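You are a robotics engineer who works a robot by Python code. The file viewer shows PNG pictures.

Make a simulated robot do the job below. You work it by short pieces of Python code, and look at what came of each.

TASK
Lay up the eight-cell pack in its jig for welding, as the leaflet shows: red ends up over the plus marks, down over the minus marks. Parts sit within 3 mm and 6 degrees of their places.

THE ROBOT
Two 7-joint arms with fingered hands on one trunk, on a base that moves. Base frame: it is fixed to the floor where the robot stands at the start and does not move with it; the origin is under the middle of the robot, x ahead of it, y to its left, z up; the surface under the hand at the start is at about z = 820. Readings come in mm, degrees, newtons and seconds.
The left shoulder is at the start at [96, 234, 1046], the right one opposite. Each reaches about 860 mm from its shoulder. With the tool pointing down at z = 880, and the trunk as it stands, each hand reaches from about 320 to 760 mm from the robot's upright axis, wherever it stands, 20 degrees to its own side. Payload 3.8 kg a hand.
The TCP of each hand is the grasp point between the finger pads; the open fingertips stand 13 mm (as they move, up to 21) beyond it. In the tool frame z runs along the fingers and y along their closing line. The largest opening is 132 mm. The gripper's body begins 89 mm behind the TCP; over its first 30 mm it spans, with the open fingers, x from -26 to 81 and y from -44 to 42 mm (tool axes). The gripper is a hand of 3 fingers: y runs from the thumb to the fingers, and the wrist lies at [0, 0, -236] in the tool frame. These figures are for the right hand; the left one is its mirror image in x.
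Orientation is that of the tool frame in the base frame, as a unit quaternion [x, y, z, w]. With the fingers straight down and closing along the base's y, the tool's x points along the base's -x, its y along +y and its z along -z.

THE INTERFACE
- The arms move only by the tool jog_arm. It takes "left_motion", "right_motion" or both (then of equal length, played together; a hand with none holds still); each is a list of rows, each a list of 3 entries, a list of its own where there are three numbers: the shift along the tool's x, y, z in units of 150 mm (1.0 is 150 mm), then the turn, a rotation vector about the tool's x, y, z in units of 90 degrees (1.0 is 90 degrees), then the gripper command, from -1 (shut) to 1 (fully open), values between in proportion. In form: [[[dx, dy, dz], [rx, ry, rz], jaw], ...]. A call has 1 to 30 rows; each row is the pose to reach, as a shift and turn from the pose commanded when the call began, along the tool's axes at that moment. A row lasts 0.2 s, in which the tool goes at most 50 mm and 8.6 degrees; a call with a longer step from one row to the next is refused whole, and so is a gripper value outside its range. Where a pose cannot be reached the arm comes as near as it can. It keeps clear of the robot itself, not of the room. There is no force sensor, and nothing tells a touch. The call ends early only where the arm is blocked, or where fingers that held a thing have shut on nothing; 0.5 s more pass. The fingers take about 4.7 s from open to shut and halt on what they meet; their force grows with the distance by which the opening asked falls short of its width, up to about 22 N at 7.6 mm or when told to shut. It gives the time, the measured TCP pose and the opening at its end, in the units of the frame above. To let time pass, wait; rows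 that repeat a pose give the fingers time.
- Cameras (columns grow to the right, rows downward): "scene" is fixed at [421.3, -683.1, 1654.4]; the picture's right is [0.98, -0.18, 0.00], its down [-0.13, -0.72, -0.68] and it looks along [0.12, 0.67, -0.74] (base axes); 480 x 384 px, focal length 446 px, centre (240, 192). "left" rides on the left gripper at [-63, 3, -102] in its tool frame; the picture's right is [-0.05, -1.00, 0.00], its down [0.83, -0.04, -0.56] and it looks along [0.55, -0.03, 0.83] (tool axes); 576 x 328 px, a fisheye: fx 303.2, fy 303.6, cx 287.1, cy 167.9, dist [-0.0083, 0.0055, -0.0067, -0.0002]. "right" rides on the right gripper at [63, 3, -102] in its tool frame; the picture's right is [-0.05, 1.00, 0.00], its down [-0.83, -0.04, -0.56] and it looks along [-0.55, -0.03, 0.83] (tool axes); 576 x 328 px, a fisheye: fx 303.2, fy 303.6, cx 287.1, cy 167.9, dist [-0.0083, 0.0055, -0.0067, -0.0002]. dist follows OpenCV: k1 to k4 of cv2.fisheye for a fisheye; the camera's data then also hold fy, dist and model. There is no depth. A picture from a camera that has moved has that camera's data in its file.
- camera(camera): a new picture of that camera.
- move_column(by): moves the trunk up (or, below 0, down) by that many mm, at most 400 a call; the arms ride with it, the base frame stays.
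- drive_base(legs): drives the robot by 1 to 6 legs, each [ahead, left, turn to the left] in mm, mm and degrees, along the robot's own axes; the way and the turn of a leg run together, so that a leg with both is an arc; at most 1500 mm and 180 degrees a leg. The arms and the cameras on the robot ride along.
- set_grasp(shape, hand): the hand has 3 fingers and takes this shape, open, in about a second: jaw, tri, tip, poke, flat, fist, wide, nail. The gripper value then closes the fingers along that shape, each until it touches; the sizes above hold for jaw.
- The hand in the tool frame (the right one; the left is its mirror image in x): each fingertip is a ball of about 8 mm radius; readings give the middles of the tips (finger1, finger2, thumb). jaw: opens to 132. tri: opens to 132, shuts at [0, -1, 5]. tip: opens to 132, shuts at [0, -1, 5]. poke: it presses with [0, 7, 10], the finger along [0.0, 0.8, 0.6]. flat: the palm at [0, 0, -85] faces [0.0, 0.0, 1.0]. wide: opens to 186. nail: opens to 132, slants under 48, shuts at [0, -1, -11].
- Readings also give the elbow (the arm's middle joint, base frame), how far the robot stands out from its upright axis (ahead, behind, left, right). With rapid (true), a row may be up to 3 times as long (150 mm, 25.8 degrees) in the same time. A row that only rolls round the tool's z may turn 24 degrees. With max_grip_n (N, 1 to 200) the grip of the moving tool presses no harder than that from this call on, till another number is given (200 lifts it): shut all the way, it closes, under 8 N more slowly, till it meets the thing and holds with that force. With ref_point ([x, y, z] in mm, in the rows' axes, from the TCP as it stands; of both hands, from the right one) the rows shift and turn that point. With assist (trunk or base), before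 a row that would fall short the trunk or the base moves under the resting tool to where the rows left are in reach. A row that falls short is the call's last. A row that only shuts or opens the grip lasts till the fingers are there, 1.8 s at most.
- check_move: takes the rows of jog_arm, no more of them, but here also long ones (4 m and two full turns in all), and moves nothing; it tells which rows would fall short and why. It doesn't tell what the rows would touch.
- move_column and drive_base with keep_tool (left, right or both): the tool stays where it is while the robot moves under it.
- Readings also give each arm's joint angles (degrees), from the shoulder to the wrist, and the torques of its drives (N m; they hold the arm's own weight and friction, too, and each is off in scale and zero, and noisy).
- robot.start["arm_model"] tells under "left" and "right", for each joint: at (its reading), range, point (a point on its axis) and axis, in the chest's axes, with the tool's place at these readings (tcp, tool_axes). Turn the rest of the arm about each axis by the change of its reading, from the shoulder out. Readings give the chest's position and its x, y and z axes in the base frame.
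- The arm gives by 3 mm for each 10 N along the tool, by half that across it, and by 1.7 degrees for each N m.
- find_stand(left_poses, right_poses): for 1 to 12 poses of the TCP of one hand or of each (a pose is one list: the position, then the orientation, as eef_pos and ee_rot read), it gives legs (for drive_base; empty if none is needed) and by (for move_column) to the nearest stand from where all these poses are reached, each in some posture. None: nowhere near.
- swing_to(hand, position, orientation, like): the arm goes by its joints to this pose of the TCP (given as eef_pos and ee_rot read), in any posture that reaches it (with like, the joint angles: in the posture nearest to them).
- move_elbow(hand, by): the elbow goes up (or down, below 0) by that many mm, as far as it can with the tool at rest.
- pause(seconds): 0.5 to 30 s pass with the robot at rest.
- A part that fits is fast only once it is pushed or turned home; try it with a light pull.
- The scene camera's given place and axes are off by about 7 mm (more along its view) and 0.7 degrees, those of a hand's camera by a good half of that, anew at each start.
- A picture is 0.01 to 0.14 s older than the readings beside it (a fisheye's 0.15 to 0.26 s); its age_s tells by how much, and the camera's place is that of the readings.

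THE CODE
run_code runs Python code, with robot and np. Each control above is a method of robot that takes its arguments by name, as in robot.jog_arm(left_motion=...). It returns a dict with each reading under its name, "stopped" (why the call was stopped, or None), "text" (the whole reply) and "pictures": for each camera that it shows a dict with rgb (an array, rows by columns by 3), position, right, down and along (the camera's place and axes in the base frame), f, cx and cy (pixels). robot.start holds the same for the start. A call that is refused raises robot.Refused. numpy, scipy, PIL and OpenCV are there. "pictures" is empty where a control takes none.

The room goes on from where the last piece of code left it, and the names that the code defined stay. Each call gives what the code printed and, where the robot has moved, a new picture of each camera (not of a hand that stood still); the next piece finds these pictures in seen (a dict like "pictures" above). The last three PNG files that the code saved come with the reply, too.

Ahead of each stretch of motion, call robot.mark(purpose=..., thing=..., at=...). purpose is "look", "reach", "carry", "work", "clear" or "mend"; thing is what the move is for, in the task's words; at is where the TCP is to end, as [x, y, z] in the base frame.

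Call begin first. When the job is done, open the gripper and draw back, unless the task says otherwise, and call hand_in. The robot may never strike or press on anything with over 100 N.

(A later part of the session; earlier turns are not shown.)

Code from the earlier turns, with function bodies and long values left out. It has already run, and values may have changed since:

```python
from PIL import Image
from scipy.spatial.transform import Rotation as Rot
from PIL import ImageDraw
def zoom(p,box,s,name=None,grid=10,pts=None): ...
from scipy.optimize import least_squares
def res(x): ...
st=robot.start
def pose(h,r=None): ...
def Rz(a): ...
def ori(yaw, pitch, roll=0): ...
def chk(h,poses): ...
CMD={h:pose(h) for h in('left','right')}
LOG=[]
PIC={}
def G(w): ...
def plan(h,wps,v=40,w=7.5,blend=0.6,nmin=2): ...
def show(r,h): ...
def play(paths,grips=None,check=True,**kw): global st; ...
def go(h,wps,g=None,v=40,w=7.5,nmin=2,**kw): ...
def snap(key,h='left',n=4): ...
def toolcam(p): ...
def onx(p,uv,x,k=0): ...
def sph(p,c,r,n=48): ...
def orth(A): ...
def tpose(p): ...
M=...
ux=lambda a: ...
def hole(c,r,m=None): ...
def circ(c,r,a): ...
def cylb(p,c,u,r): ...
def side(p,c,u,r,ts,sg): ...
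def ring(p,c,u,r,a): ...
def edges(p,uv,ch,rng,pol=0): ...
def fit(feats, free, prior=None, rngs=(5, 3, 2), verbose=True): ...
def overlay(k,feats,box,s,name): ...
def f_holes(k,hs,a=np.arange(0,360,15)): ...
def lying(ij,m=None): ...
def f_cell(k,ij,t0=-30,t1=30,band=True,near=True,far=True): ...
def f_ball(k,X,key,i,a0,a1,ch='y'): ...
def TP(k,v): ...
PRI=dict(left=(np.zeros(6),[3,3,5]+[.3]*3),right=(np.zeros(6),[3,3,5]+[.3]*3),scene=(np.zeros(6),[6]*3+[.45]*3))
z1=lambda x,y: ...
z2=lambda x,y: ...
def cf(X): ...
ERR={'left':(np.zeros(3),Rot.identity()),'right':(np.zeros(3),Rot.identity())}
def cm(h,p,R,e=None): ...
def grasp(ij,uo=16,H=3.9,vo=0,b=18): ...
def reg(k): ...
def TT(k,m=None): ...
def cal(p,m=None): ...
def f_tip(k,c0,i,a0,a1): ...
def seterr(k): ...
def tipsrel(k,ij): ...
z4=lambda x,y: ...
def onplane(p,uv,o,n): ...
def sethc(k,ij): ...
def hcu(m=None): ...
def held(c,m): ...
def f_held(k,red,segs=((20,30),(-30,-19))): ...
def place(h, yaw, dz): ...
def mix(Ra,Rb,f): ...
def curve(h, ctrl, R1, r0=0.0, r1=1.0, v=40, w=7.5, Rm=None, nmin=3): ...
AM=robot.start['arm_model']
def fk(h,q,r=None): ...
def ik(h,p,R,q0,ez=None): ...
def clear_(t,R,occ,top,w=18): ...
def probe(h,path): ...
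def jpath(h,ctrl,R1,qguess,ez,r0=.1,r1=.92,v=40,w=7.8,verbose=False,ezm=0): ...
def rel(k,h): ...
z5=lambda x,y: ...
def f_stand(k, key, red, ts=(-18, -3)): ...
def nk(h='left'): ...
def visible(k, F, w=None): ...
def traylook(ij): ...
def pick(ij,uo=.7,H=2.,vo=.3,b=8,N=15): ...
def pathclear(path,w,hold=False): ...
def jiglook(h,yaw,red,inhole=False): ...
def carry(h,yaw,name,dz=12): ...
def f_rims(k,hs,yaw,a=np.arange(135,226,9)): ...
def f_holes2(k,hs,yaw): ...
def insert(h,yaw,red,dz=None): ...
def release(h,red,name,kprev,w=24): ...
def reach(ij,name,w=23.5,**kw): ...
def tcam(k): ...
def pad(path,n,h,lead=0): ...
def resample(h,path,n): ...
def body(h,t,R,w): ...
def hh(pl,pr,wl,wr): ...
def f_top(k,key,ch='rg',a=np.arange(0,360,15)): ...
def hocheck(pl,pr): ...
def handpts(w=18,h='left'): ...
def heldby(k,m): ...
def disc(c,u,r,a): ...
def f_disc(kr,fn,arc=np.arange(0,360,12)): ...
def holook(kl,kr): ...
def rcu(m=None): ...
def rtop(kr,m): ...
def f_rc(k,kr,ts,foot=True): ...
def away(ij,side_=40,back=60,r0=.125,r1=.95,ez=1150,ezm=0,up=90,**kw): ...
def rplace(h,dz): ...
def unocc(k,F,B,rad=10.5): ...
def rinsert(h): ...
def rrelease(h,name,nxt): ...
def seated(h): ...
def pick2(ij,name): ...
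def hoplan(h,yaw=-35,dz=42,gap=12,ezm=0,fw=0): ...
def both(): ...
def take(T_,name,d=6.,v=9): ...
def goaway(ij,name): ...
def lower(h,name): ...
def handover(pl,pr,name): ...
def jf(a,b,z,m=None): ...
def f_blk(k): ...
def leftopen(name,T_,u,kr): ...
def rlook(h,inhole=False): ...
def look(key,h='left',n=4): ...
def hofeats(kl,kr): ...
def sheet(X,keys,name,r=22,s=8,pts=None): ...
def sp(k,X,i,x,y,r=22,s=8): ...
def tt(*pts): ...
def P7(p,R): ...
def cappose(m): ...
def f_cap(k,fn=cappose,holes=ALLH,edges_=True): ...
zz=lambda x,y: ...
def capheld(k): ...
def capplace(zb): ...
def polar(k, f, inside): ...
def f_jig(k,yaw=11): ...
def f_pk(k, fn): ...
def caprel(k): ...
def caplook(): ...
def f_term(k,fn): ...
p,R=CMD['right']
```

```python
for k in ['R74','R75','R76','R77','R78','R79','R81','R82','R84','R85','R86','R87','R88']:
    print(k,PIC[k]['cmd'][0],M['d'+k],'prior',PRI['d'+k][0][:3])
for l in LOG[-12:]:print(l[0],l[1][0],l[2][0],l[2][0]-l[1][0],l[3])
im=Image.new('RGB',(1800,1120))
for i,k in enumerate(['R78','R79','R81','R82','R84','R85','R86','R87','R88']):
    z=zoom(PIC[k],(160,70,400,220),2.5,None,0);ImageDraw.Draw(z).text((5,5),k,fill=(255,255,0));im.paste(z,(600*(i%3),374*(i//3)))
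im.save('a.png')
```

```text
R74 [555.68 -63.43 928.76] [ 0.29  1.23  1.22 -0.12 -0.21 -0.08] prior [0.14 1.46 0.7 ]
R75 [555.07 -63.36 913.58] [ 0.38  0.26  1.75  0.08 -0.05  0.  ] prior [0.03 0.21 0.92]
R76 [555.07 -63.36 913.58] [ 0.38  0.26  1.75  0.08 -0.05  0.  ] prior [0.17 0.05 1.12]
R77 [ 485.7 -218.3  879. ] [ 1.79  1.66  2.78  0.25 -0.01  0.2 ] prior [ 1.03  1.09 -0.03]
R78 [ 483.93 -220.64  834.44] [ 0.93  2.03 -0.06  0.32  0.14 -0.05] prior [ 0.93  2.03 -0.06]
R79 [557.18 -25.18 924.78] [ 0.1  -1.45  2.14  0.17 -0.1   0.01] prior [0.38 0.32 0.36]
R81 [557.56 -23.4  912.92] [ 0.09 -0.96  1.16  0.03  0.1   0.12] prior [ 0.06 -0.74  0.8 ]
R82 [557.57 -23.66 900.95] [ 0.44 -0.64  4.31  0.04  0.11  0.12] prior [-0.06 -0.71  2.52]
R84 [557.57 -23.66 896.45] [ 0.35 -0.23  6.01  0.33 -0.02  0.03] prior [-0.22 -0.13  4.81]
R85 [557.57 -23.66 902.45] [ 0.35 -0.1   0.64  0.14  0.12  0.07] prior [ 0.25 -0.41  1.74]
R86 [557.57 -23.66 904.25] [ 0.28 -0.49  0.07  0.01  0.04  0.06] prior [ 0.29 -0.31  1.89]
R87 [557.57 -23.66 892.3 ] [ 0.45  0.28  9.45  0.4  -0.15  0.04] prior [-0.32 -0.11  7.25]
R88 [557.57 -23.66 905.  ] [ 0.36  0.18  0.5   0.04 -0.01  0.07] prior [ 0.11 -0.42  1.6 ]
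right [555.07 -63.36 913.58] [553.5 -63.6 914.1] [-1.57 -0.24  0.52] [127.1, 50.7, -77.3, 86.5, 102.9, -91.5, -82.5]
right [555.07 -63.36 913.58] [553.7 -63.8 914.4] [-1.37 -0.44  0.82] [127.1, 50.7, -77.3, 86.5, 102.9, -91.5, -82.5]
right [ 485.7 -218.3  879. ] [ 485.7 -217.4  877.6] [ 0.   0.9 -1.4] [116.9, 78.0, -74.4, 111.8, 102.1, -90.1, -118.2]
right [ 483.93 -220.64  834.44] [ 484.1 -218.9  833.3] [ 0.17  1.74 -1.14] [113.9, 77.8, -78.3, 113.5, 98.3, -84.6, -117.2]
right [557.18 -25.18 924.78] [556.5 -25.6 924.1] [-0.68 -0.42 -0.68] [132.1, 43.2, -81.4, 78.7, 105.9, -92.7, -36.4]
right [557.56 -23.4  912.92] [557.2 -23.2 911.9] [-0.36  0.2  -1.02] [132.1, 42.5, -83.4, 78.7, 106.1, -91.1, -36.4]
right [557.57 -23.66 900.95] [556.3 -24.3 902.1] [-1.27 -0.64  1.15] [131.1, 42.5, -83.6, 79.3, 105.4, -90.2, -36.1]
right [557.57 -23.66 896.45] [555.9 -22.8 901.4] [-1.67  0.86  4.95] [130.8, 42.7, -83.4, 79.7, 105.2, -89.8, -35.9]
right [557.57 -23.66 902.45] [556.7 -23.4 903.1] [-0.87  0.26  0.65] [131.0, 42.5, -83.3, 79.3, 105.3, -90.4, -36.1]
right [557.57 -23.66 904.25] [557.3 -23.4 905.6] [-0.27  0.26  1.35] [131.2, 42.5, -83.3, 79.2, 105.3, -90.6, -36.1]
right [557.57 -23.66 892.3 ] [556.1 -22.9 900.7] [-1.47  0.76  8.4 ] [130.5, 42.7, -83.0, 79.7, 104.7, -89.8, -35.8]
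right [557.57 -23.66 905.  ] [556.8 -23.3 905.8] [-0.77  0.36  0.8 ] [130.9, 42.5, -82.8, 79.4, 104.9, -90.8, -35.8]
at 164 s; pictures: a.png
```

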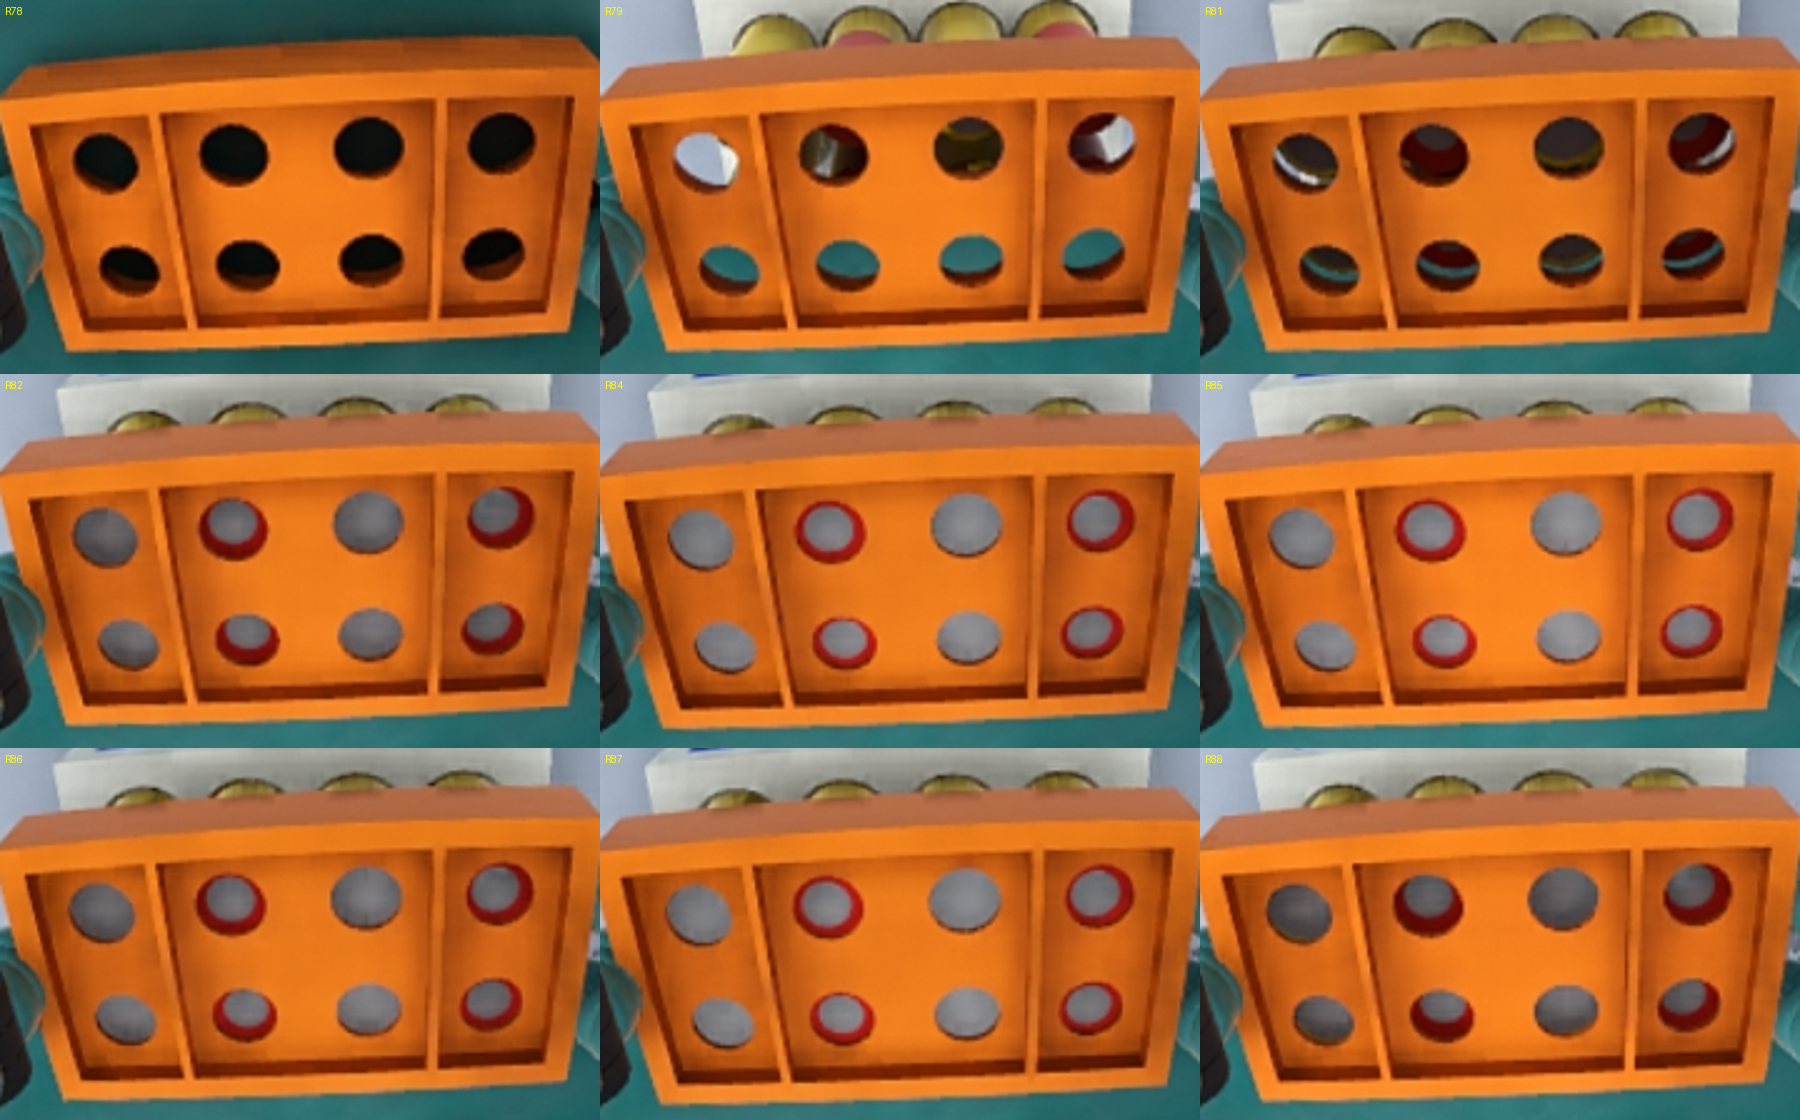

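```python
p,R=CMD['right']
robot.mark(purpose='work',thing='top holder',at=[float(p[0]),float(p[1]),903.])
play({'right':[(np.r_[p[:2],z],R) for z in(909,915,921,924,921,916,913)]})
k=caplook();print(st['right_joint torques'],st['right_fingertips'])
```

```text
right t 165.7 stop None pos [557.5 -23.9 913.2] err [-0.07 -0.24  0.2 ] [0.07, 0.07, 0.03] grip 87.3 [[11.4, 51.9, 4.5], [-11.8, 52.3, 5.2], [-0.3, -57.6, 3.4]] q [131.2, 42.4, -82.0, 78.6, 105.0, -92.0, -36.2] elb [408.3, -281.0, 1131.9] chest [49.2, -0.4, 1038.5]
R89 cam/reading - cmd [-0.29  0.1   0.69 -0.    0.05 -0.  ] [-0.07 -0.24  0.2   0.07  0.07  0.03]
n 156 med 0.2
  dR89 [ 0.68 -0.49  2.73 -0.02  0.05  0.09] +- [0.18 0.19 0.28 0.11 0.15 0.12]
  ch [ 0.82 -0.89 -1.12 -0.14  0.19  0.32] +- [0.22 0.22 0.27 0.49 0.6  0.34]
bottom a,b,z 0.3523016333018751 0.5782689265048436 901.4215957942838 rot [-0.3  -0.55 -0.15]
[13.58, 5.33, 4.4, -2.18, 0.06, -0.02, 0.09] [[11.4, 51.9, 4.5], [-11.8, 52.3, 5.2], [-0.3, -57.6, 3.4]]
at 166 s; pictures: scene, right, a.png
```

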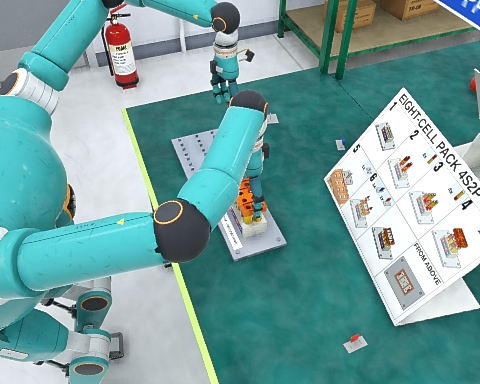

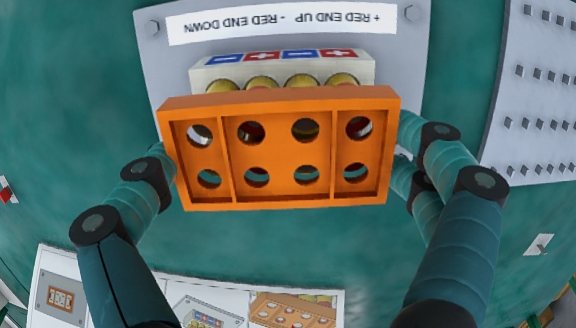

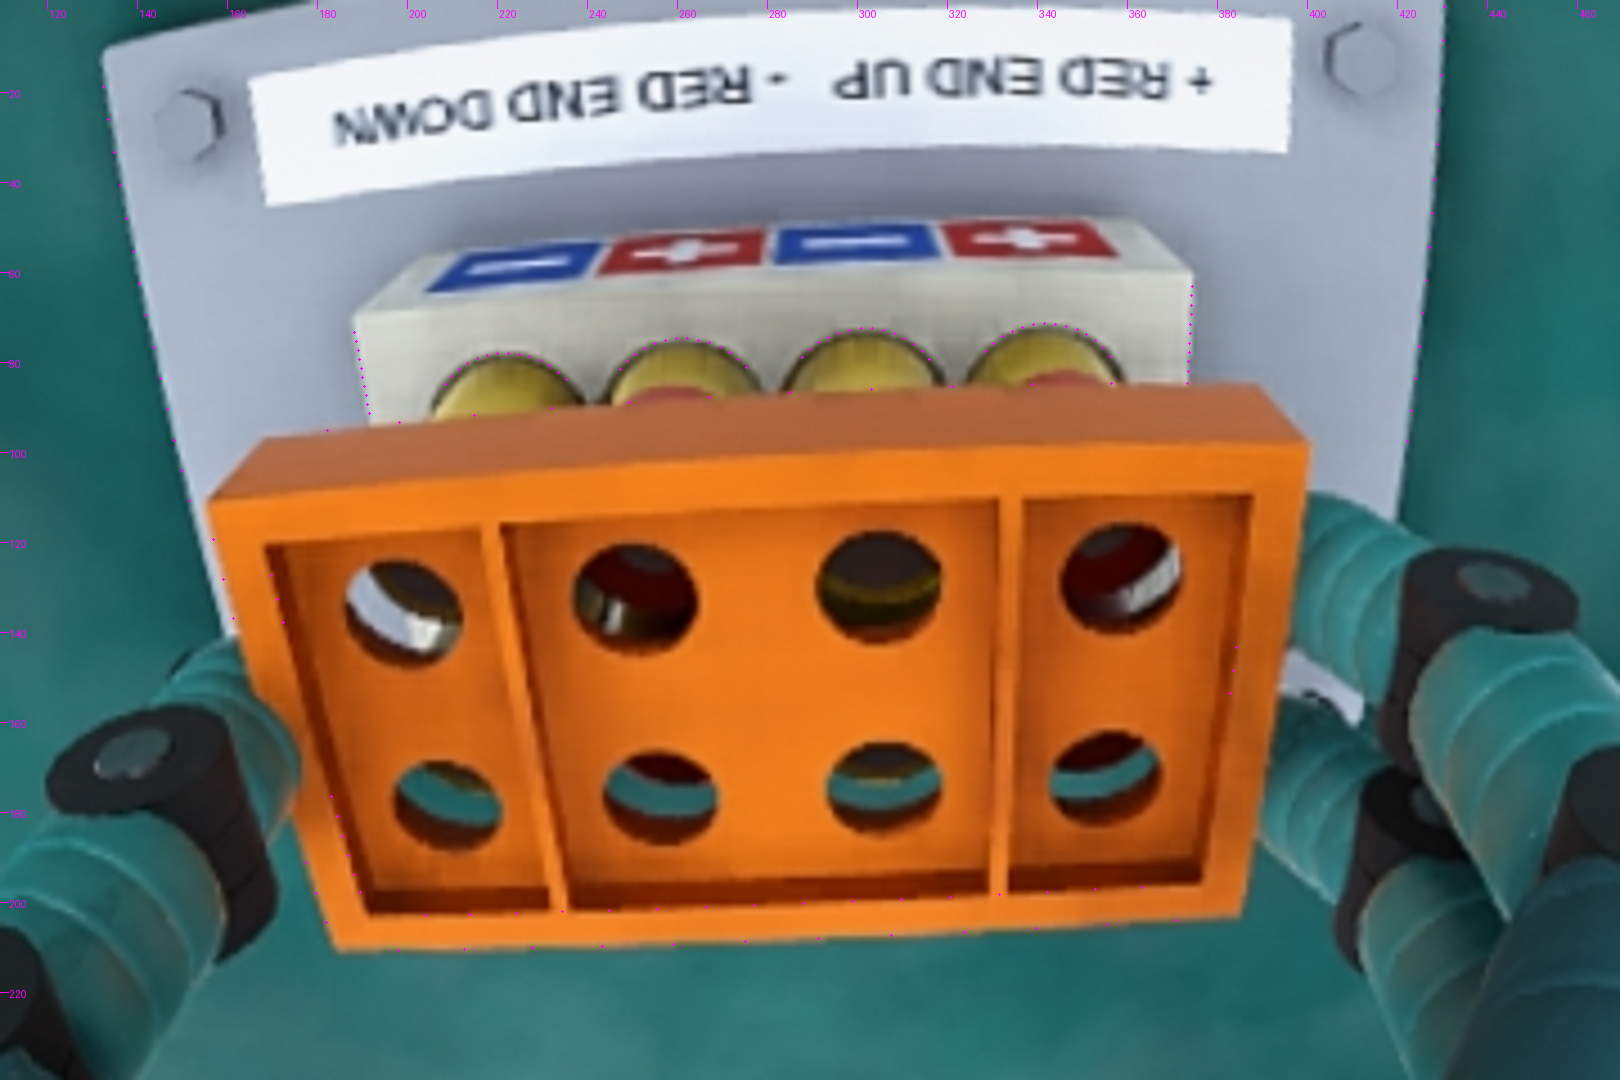

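```python
p,R=CMD['right'];yj=M['jig'][3];p=p-.15*ux(yj-90)-.55*ux(yj)
robot.mark(purpose='work',thing='top holder',at=[float(p[0]),float(p[1]),902.])
play({'right':[(np.r_[p[:2],z],R) for z in(911,908.5,906,903.5,901,898.5,896.5)]})
k=caplook();print(st['right_joint torques'],st['right_fingertips'])
```

```text
right t 167.4 stop None pos [556.8 -22.6 901.8] err [-0.21  1.02  5.3 ] [0.56, -0.23, -0.09] grip 87.2 [[11.4, 51.9, 4.5], [-11.8, 52.3, 5.2], [-0.3, -57.6, 3.4]] q [131.2, 42.9, -83.8, 79.9, 105.4, -89.5, -35.8] elb [405.8, -280.4, 1133.9] chest [49.7, -0.1, 1038.0]
R90 cam/reading - cmd [-0.2   0.07  5.22  0.46 -0.18 -0.01] [-0.21  1.02  5.3   0.56 -0.23 -0.09]
n 129 med 0.11
  dR90 [ 0.74 -0.18  5.63  0.31 -0.12  0.05] +- [0.17 0.21 0.26 0.11 0.14 0.12]
  ch [ 0.75 -0.9  -1.59 -0.2  -0.12  0.39] +- [0.21 0.21 0.27 0.48 0.59 0.32]
bottom a,b,z -0.16957779695293662 0.3611121235001746 888.2933173672269 rot [ 0.24 -0.19 -0.25]
[10.45, 5.05, 2.87, -0.59, 0.09, -0.2, 0.04] [[11.4, 51.9, 4.5], [-11.8, 52.3, 5.2], [-0.3, -57.6, 3.4]]
at 167 s; pictures: scene, right, a.png
```

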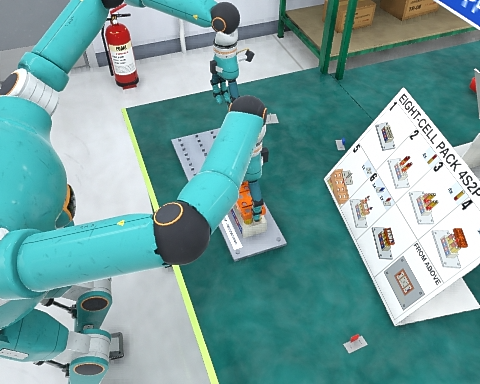

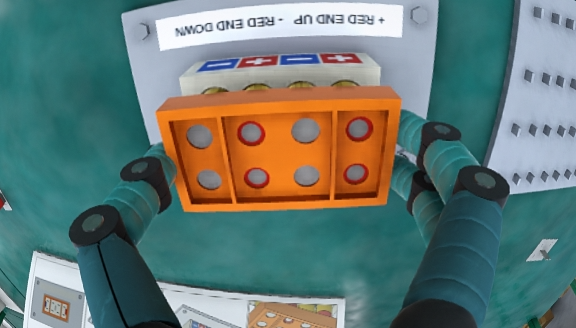

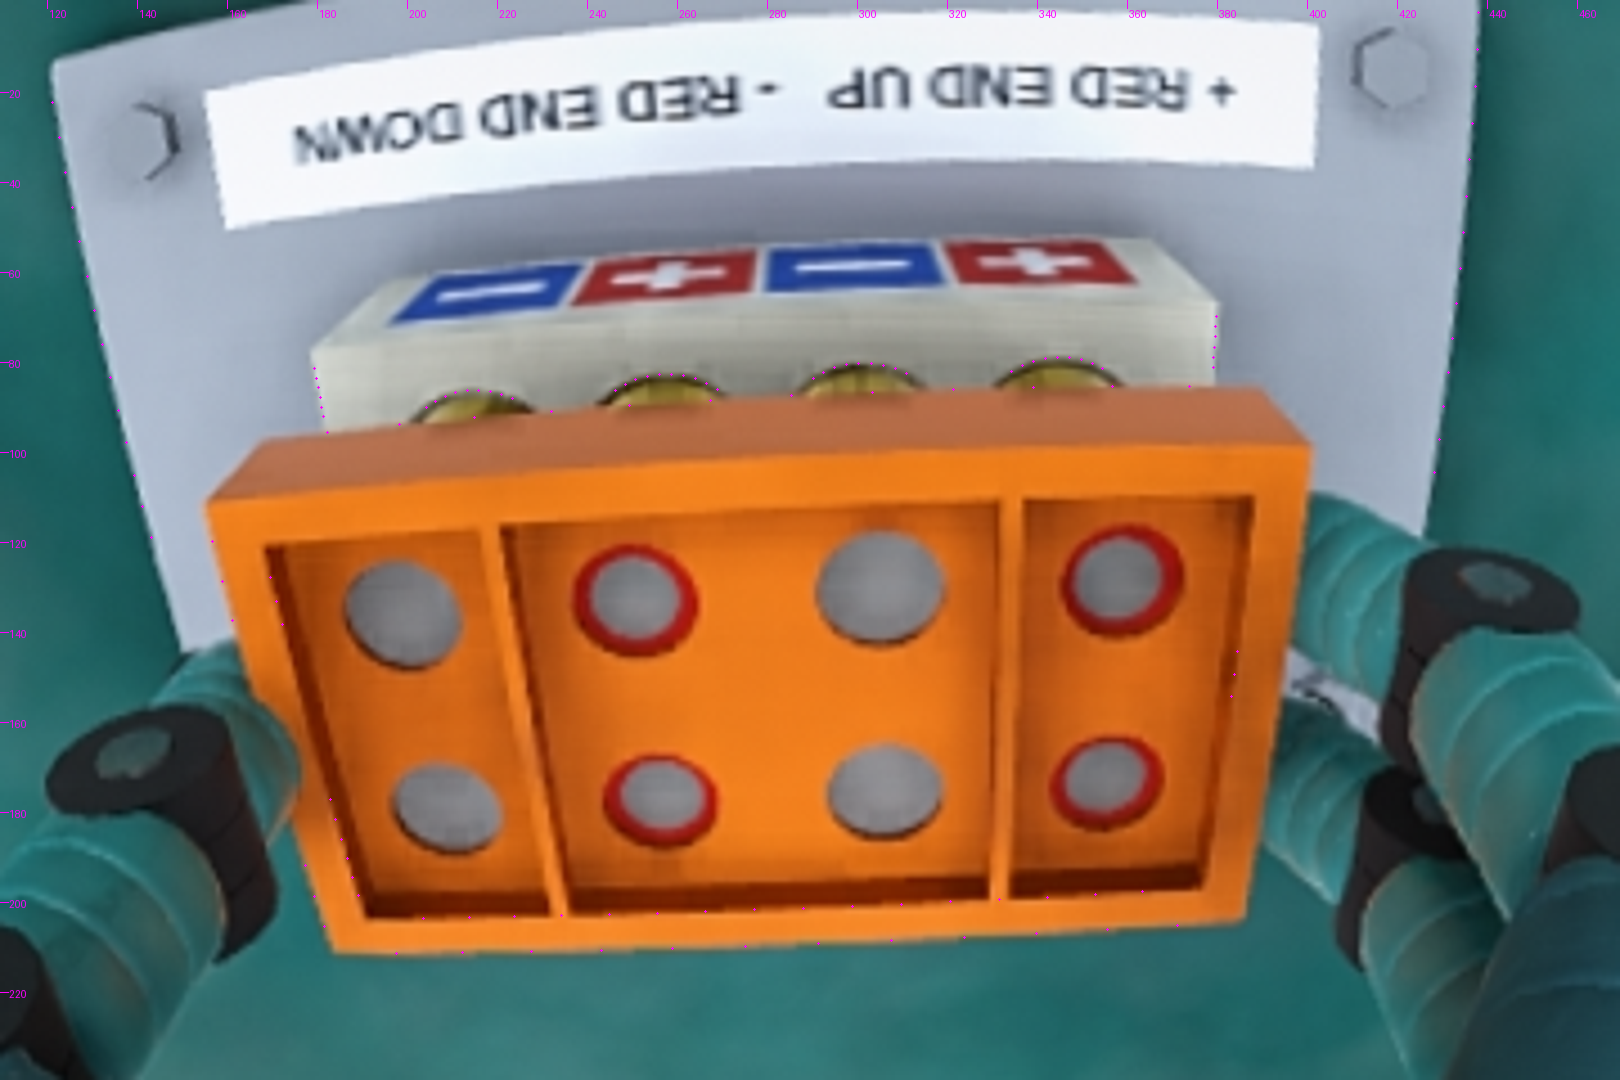

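```python
p,R=CMD['right']
robot.mark(purpose='clear',thing='top holder',at=[float(p[0]),float(p[1]),965.])
play({'right':[(np.r_[p[:2],900.3],R)]*2},{'right':[0,104]})
ERR['right']=(np.array([.4,-.5,1.2]),Rot.identity())
path=plan('right',[(np.r_[p[:2],965],R)],20,7.5)
play({'right':path},{'right':[104 if q[0][2]<935 else 96 for q in path]})
k=nk('right');look(k,'right');M['cap']=np.array([557,-25,903.8,-78.9])
t,Rr=cappose(M);B=t+Rr.apply([[x,y,z] for x in np.linspace(-46,46,32) for y in(-23.5,-20,-16) for z in(-13,-9,-3)])
Fj=unocc(k,f_jig(k),B,4.5);Fc=visible(k,f_cap(k,cappose,holes=[])+f_pk(k,cappose))
fit(Fj,['d'+k],PRI,(4,2));PRI['cap']=(M['cap'].copy(),[1,1,1,1]);fit(Fj+Fc,['d'+k,'cap'],PRI,(3,2,2));overlay(k,Fc+Fj,(110,0,470,200),4.5,'a.png')
```

```text
right t 168.9 stop None pos [556.6 -22.7 901.5] err [-0.41  0.92  1.2 ] [-0.05, 0.06, 0.03] grip 103.8 [[12.1, 60.0, 4.8], [-12.2, 60.2, 4.5], [-0.3, -62.1, 3.8]] q [131.3, 42.6, -83.8, 79.7, 105.4, -90.0, -35.8] elb [405.4, -281.6, 1130.8] chest [50.0, -0.1, 1037.9]
right t 170.3 stop None pos [555.3 -23.5 966.3] err [-1.71  0.12  1.3 ] [-0.05, 0.06, 0.03] grip 91.5 [[11.2, 54.5, 5.8], [-13.2, 55.3, 5.5], [-0.6, -57.5, 4.7]] q [136.0, 42.2, -80.4, 74.7, 108.1, -97.1, -37.9] elb [396.6, -270.9, 1157.5] chest [50.1, -0.1, 1037.9]
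R91 cam/reading - cmd [-1.14 -0.72  3.13  0.1  -0.16 -0.05] [-1.71  0.12  1.3  -0.05  0.06  0.03]
n 35 med 0.48
  dR91 [ 0.49 -0.49 -0.13 -0.04 -0.07  0.01] +- [0.79 0.42 0.47 0.13 0.15 0.15]
n 130 med 0.2
  dR91 [ 0.35 -0.57 -0.34 -0.04 -0.06  0.01] +- [0.62 0.39 0.4  0.12 0.15 0.14]
  cap [557.2  -24.8  904.43 -79.03] +- [0.63 0.29 0.47 0.27]
at 170 s; pictures: scene, right, a.png
```

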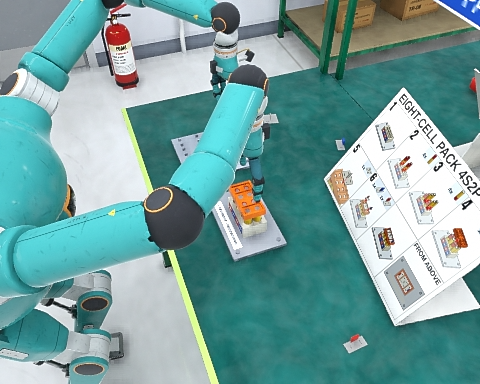

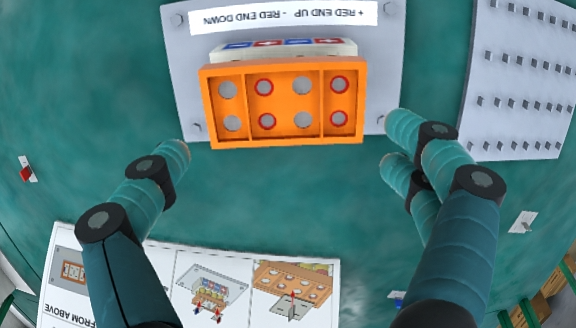

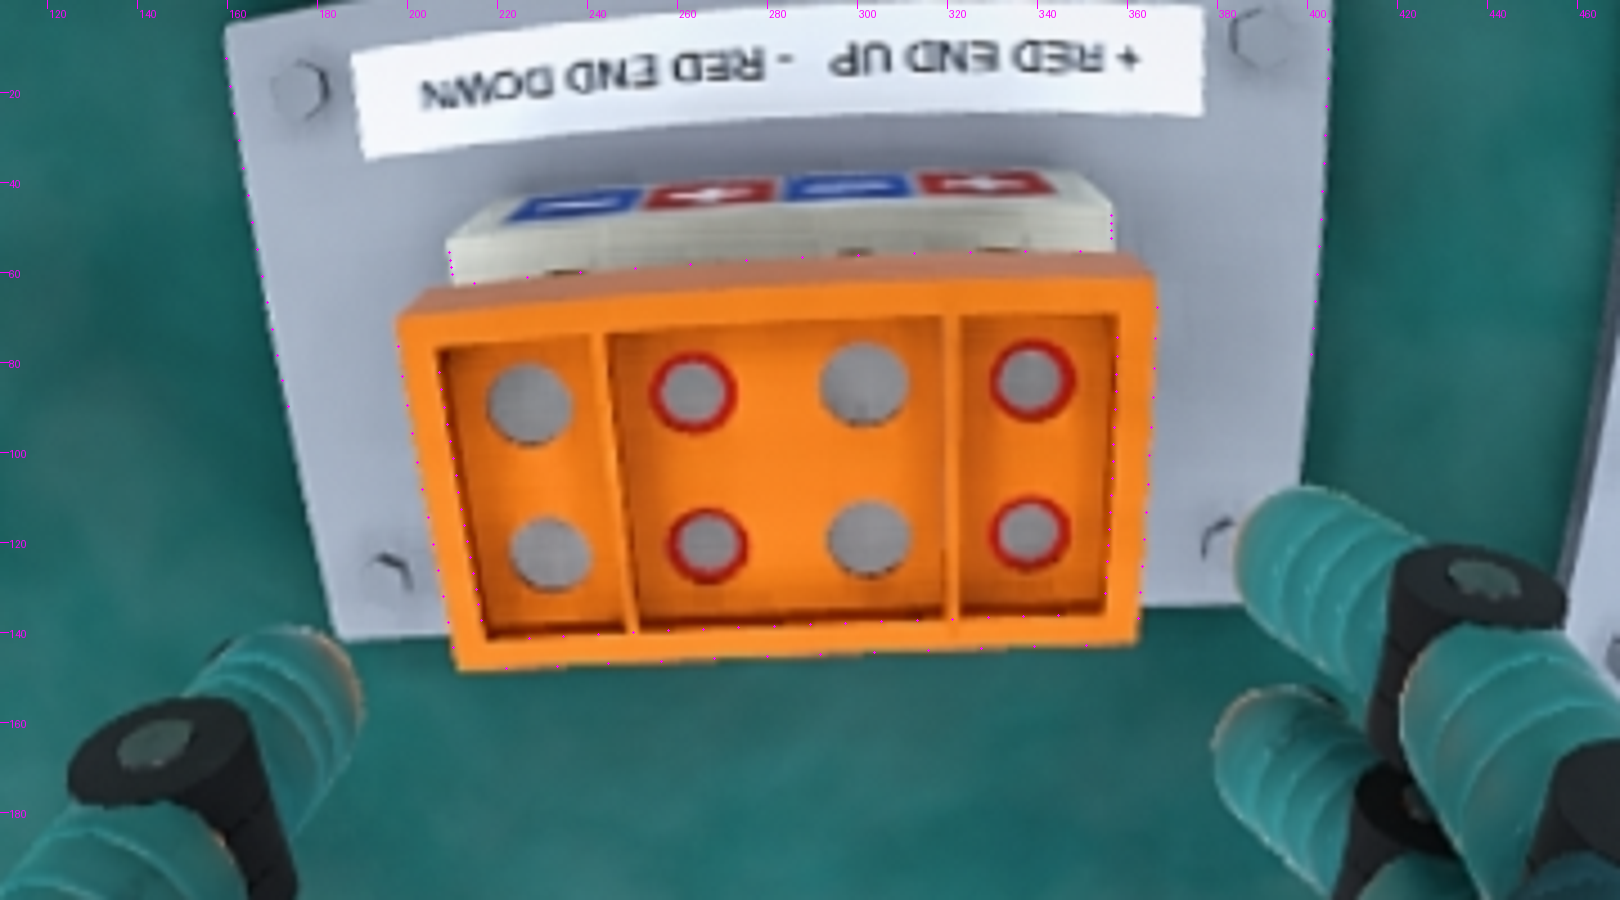

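```python
ims=[robot.camera(camera='right')['pictures']['right']['rgb'].astype(float) for i in range(10)]
p=dict(rgb=np.mean(ims,0))
zoom(p,(35,225,345,328),6,None,0).rotate(180).save('a.png')
im=Image.new('RGB',(1600,800));im.paste(zoom(p,(0,145,50,195),16,None,0).rotate(180),(0,0));im.paste(zoom(p,(498,198,548,248),16,None,0).rotate(180),(800,0));im.save('b.png')
```

```text
at 170 s; pictures: a.png, b.png
```

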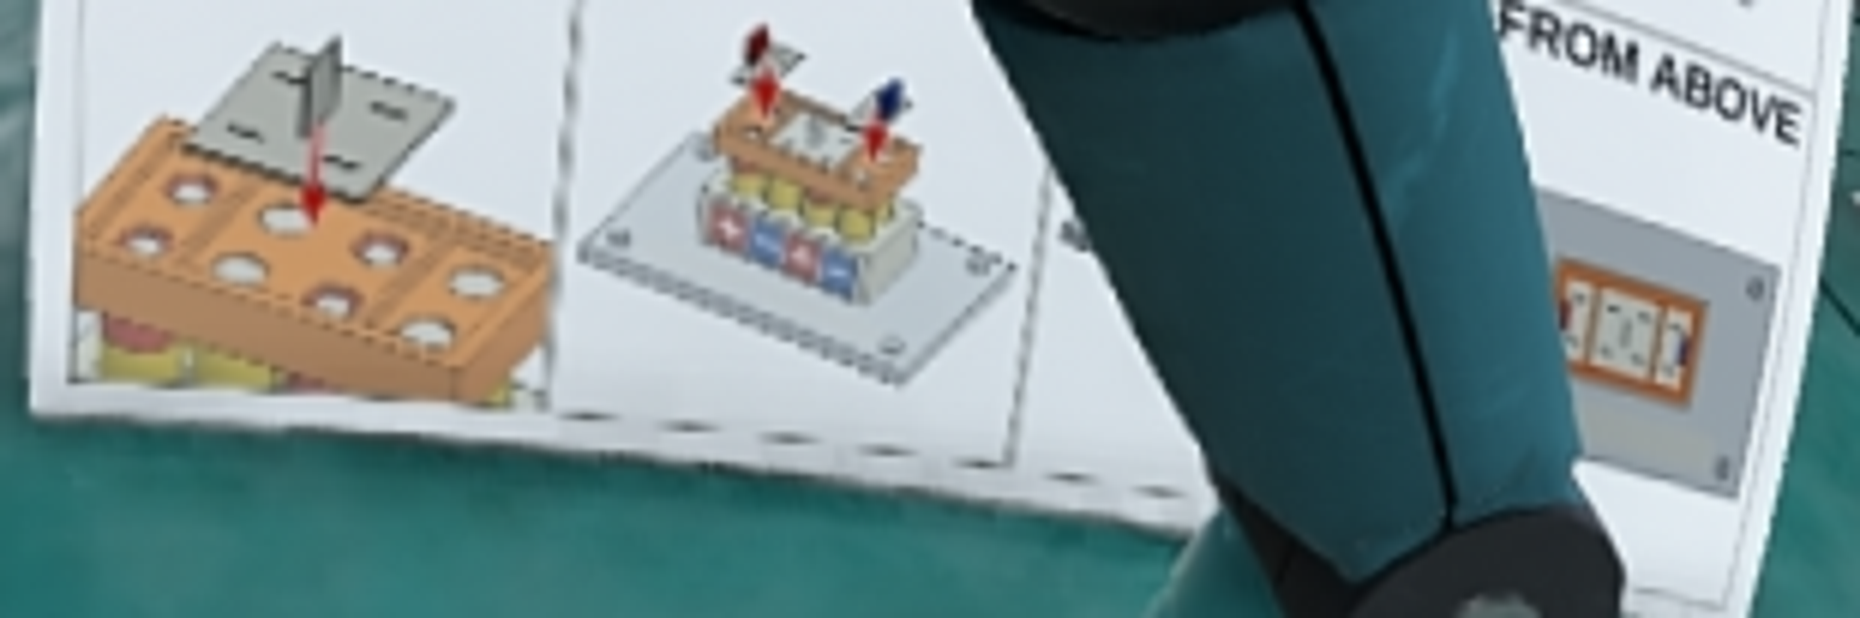

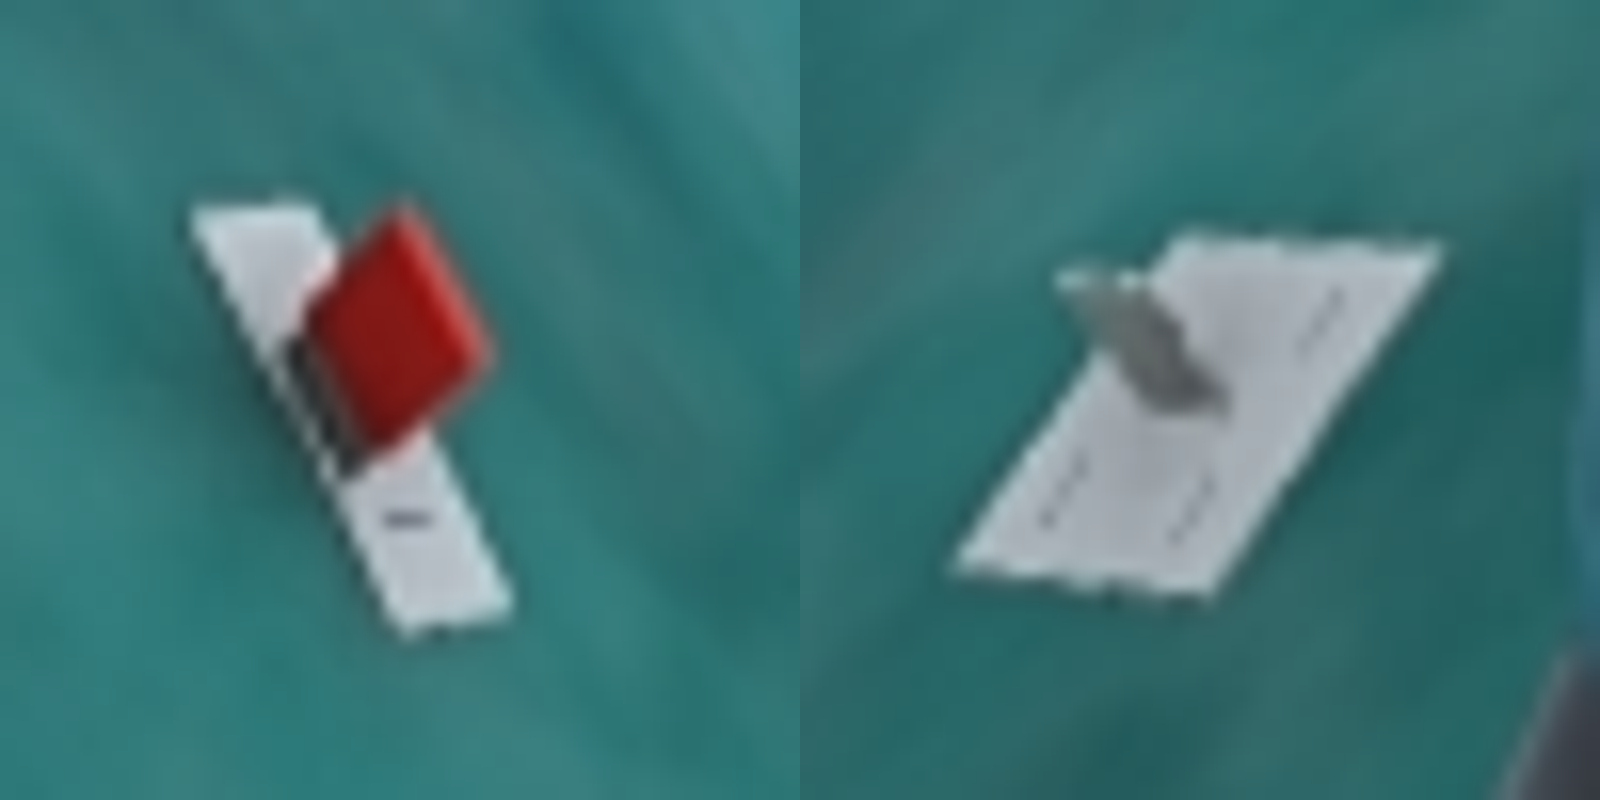

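```python
def stand(a,l,th):
    t=np.radians(th)
    if abs(t)<1e-6:o=np.array([a,l,0.])
    else:o=np.array([a*np.sin(t)/t-l*(1-np.cos(t))/t,a*(1-np.cos(t))/t+l*np.sin(t)/t,0])
    return {'chest position':o+Rz(th).apply(st['chest position']),'chest axes':Rz(th).apply(st['chest axes'])},o
def ikr(h,p,R,r):
    rg=np.array(AM[h]['range']);q0=np.array(st[h+'_joint angles']);mid=rg.mean(1);hw=(rg[:,1]-rg[:,0])/2
    def f(q):
        t,Q,pts=fk(h,q,r);return np.r_[t-p,(Q*R.inv()).as_rotvec(degrees=True)*4,((q-mid)/hw)**5*3]
    s=least_squares(f,q0,bounds=(rg[:,0],rg[:,1]),max_nfev=40);t,Q,pts=fk(h,s.x,r);return s.x.round(),round(np.linalg.norm(t-p),1),pts[3].round()
T=[('left',[698,349,839],90),('left',[881,206,839],85),('left',[557,-25,920],11),('left',[565,-66,920],11),('left',[565,-66,960],11),('left',[620,130,960],45),('right',[708,-359,839],15),('right',[549,16,920],11)]
for leg in [(155,0,-20),(160,0,-12),(170,0,0)]:
    r,o=stand(*leg);print(leg,o)
    for h,p,y in T:print('  ',h,p,y,*ikr(h,np.array(p,float),ori(y,0),r))
```

```text
(155, 0, -20) [151.87 -26.78   0.  ]
   left [698, 349, 839] 90 [ 86. 123. -72. 106. -70.  72.  25.] 0.0 [ 426.  445. 1155.]
   left [881, 206, 839] 85 [118.  80. -94.  63. -73.  83.  21.] 0.0 [ 603.  313. 1102.]
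   left [557, -25, 920] 11 [134.  74. -81. 130. -67.  86.  25.] 0.0 [ 604.  270. 1164.]
   left [565, -66, 920] 11 [136.  67. -82. 123. -68.  86.  26.] 0.0 [ 615.  229. 1167.]
   left [565, -66, 960] 11 [140.  67. -80. 120. -63.  90.  24.] 0.0 [ 608.  230. 1185.]
   left [620, 130, 960] 45 [130. 104. -76. 126. -64.  98.  29.] 0.0 [ 512.  404. 1144.]
   right [708, -359, 839] 15 [126.  47. -91.  66. 105. -83. -80.] 0.0 [ 427. -459. 1102.]
   right [549, 16, 920] 11 [141.  16. -77.  85. 109. -88. -21.] 0.0 [ 469. -272. 1155.]
(160, 0, -12) [158.83 -16.69   0.  ]
   left [698, 349, 839] 90 [ 95. 109. -70. 104. -76.  80.  32.] 0.0 [ 432.  479. 1119.]
   left [881, 206, 839] 85 [121.  65. -96.  54. -72.  84.  20.] 0.0 [ 600.  307. 1098.]
   left [557, -25, 920] 11 [136.  61. -81. 122. -68.  85.  23.] 0.0 [ 591.  272. 1170.]
   left [565, -66, 920] 11 [137.  54. -82. 115. -68.  85.  23.] 0.0 [ 599.  231. 1171.]
   left [565, -66, 960] 11 [141.  55. -80. 112. -64.  89.  21.] 0.0 [ 591.  232. 1190.]
   left [620, 130, 960] 45 [137.  89. -83. 121. -65.  94.  29.] 0.0 [ 513.  408. 1163.]
   right [708, -359, 839] 15 [123.  64. -91.  80. 104. -82. -75.] 0.0 [ 437. -482. 1108.]
   right [549, 16, 920] 11 [140.  27. -79.  97. 110. -87. -14.] 0.0 [ 508. -280. 1162.]
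(170, 0, 0) [170.   0.   0.]
   left [698, 349, 839] 90 [119.  88. -90.  99. -78.  81.  36.] 0.0 [ 441.  498. 1114.]
   left [881, 206, 839] 85 [124.  38. -96.  29. -69.  87.  12.] 0.0 [ 588.  265. 1079.]
   left [557, -25, 920] 11 [138.  43. -81. 111. -69.  85.  18.] 0.0 [ 564.  274. 1172.]
   left [565, -66, 920] 11 [139.  36. -81. 102. -69.  85.  17.] 0.0 [ 567.  233. 1170.]
   left [565, -66, 960] 11 [143.  37. -79.  99. -65.  89.  15.] 0.0 [ 559.  233. 1190.]
   left [620, 130, 960] 45 [140.  69. -85. 112. -65.  90.  28.] 0.0 [ 506.  406. 1182.]
   right [708, -359, 839] 15 [118.  88. -89.  96. 102. -82. -72.] 0.0 [ 445. -496. 1112.]
   right [549, 16, 920] 11 [137.  44. -79. 113. 111. -86.  -3.] 0.0 [ 564. -283. 1168.]
at 170 s; pictures: none, as the robot has not moved
```

```python
robot.mark(purpose='reach',thing='middle nickel strip',at=[698,349,839])
st0=st
st=robot.drive_base(legs=[[165,0,-16]],keep_tool='left')
print(st['text'])
```

```text
t: 174.3
left_eef_pos: [559.5, 300.4, 935.7]
left_ee_rot: [-0.173, 0.985, 0.0, 0.0]
left_grip_width: 21.8
left_shape: jaw
left_fingertips: [[-12.4, 19.0, 4.8], [11.2, 19.0, 4.4], [-0.3, -20.1, 4.6]]
left_joint angles: [168.2, 135.2, -110.1, 133.8, -73.9, 114.6, -18.4]
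left_joint torques: [1.62, -6.54, 6.18, -0.27, -0.08, 0.18, -0.25]
left_elbow: [369.2, 493.0, 1039.6]
right_eef_pos: [693.1, -197.1, 965.1]
right_ee_rot: [0.043, 0.999, -0.004, -0.001]
right_grip_width: 94.6
right_shape: jaw
right_fingertips: [[12.4, 56.1, 4.3], [-11.8, 55.8, 4.5], [0.0, -57.1, 3.6]]
right_joint angles: [135.7, 42.2, -80.5, 74.8, 108.0, -96.9, -37.8]
right_joint torques: [13.83, 5.41, 4.52, -1.96, 0.16, -0.03, 0.05]
right_elbow: [471.9, -391.9, 1160.7]
trunk travel left (down, up): [-340.0, 142.0]
robot x, y, heading: [165.1, -20.3, -15.8]
stands out: [605.0, 280.0, 618.0, 338.0]
chest position: [210.7, -35.7, 1039.3]
chest axes: [[0.8345, -0.2363, -0.4978], [0.2725, 0.9622, 0.0], [0.4789, -0.1357, 0.8673]]
at 174 s; pictures: scene, right
```

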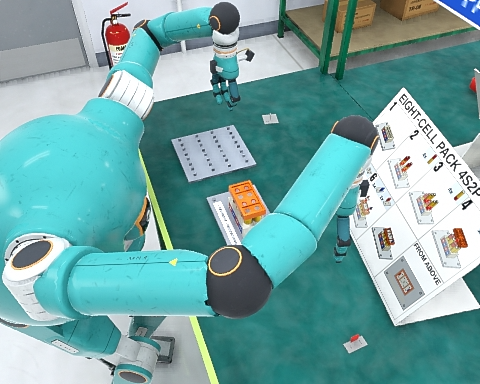

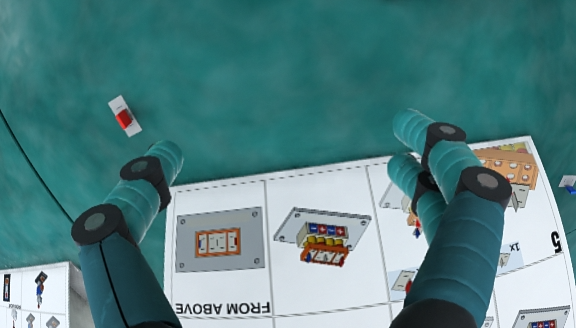

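```python
CMD['left']=(np.array([559.8,300.2,935.4]),ori(19.95,0))
p,R=pose('right');CMD['right']=(p+[.5,0,-.5],Rz(-15.6)*CMD['right'][1]);print((R*CMD['right'][1].inv()).as_rotvec(degrees=True))
kl=nk('left');look(kl,'left',6);kr=nk('right');look(kr,'right',8);look('S6','scene')
zoom(PIC[kl],(0,0,576,328),2.5,'a.png',40)
zoom(PIC[kr],(170,195,380,285),8,None,0).rotate(180).save('b.png')
sheet(np.array([698,349,826.]),[kl,'R91','S6'],'c.png',26,11)
```

```text
[ 0.08  0.1  -0.32]
L92 cam/reading - cmd [-0.67  1.76 -0.02 -0.05  0.06  0.05] [-0.3   0.2   0.3   0.    0.   -0.03]
R93 cam/reading - cmd [-0.93  1.36  1.07  0.15 -0.13 -0.27] [-0.5   0.    0.5   0.08  0.1  -0.32]
at 174 s; pictures: a.png, b.png, c.png
```

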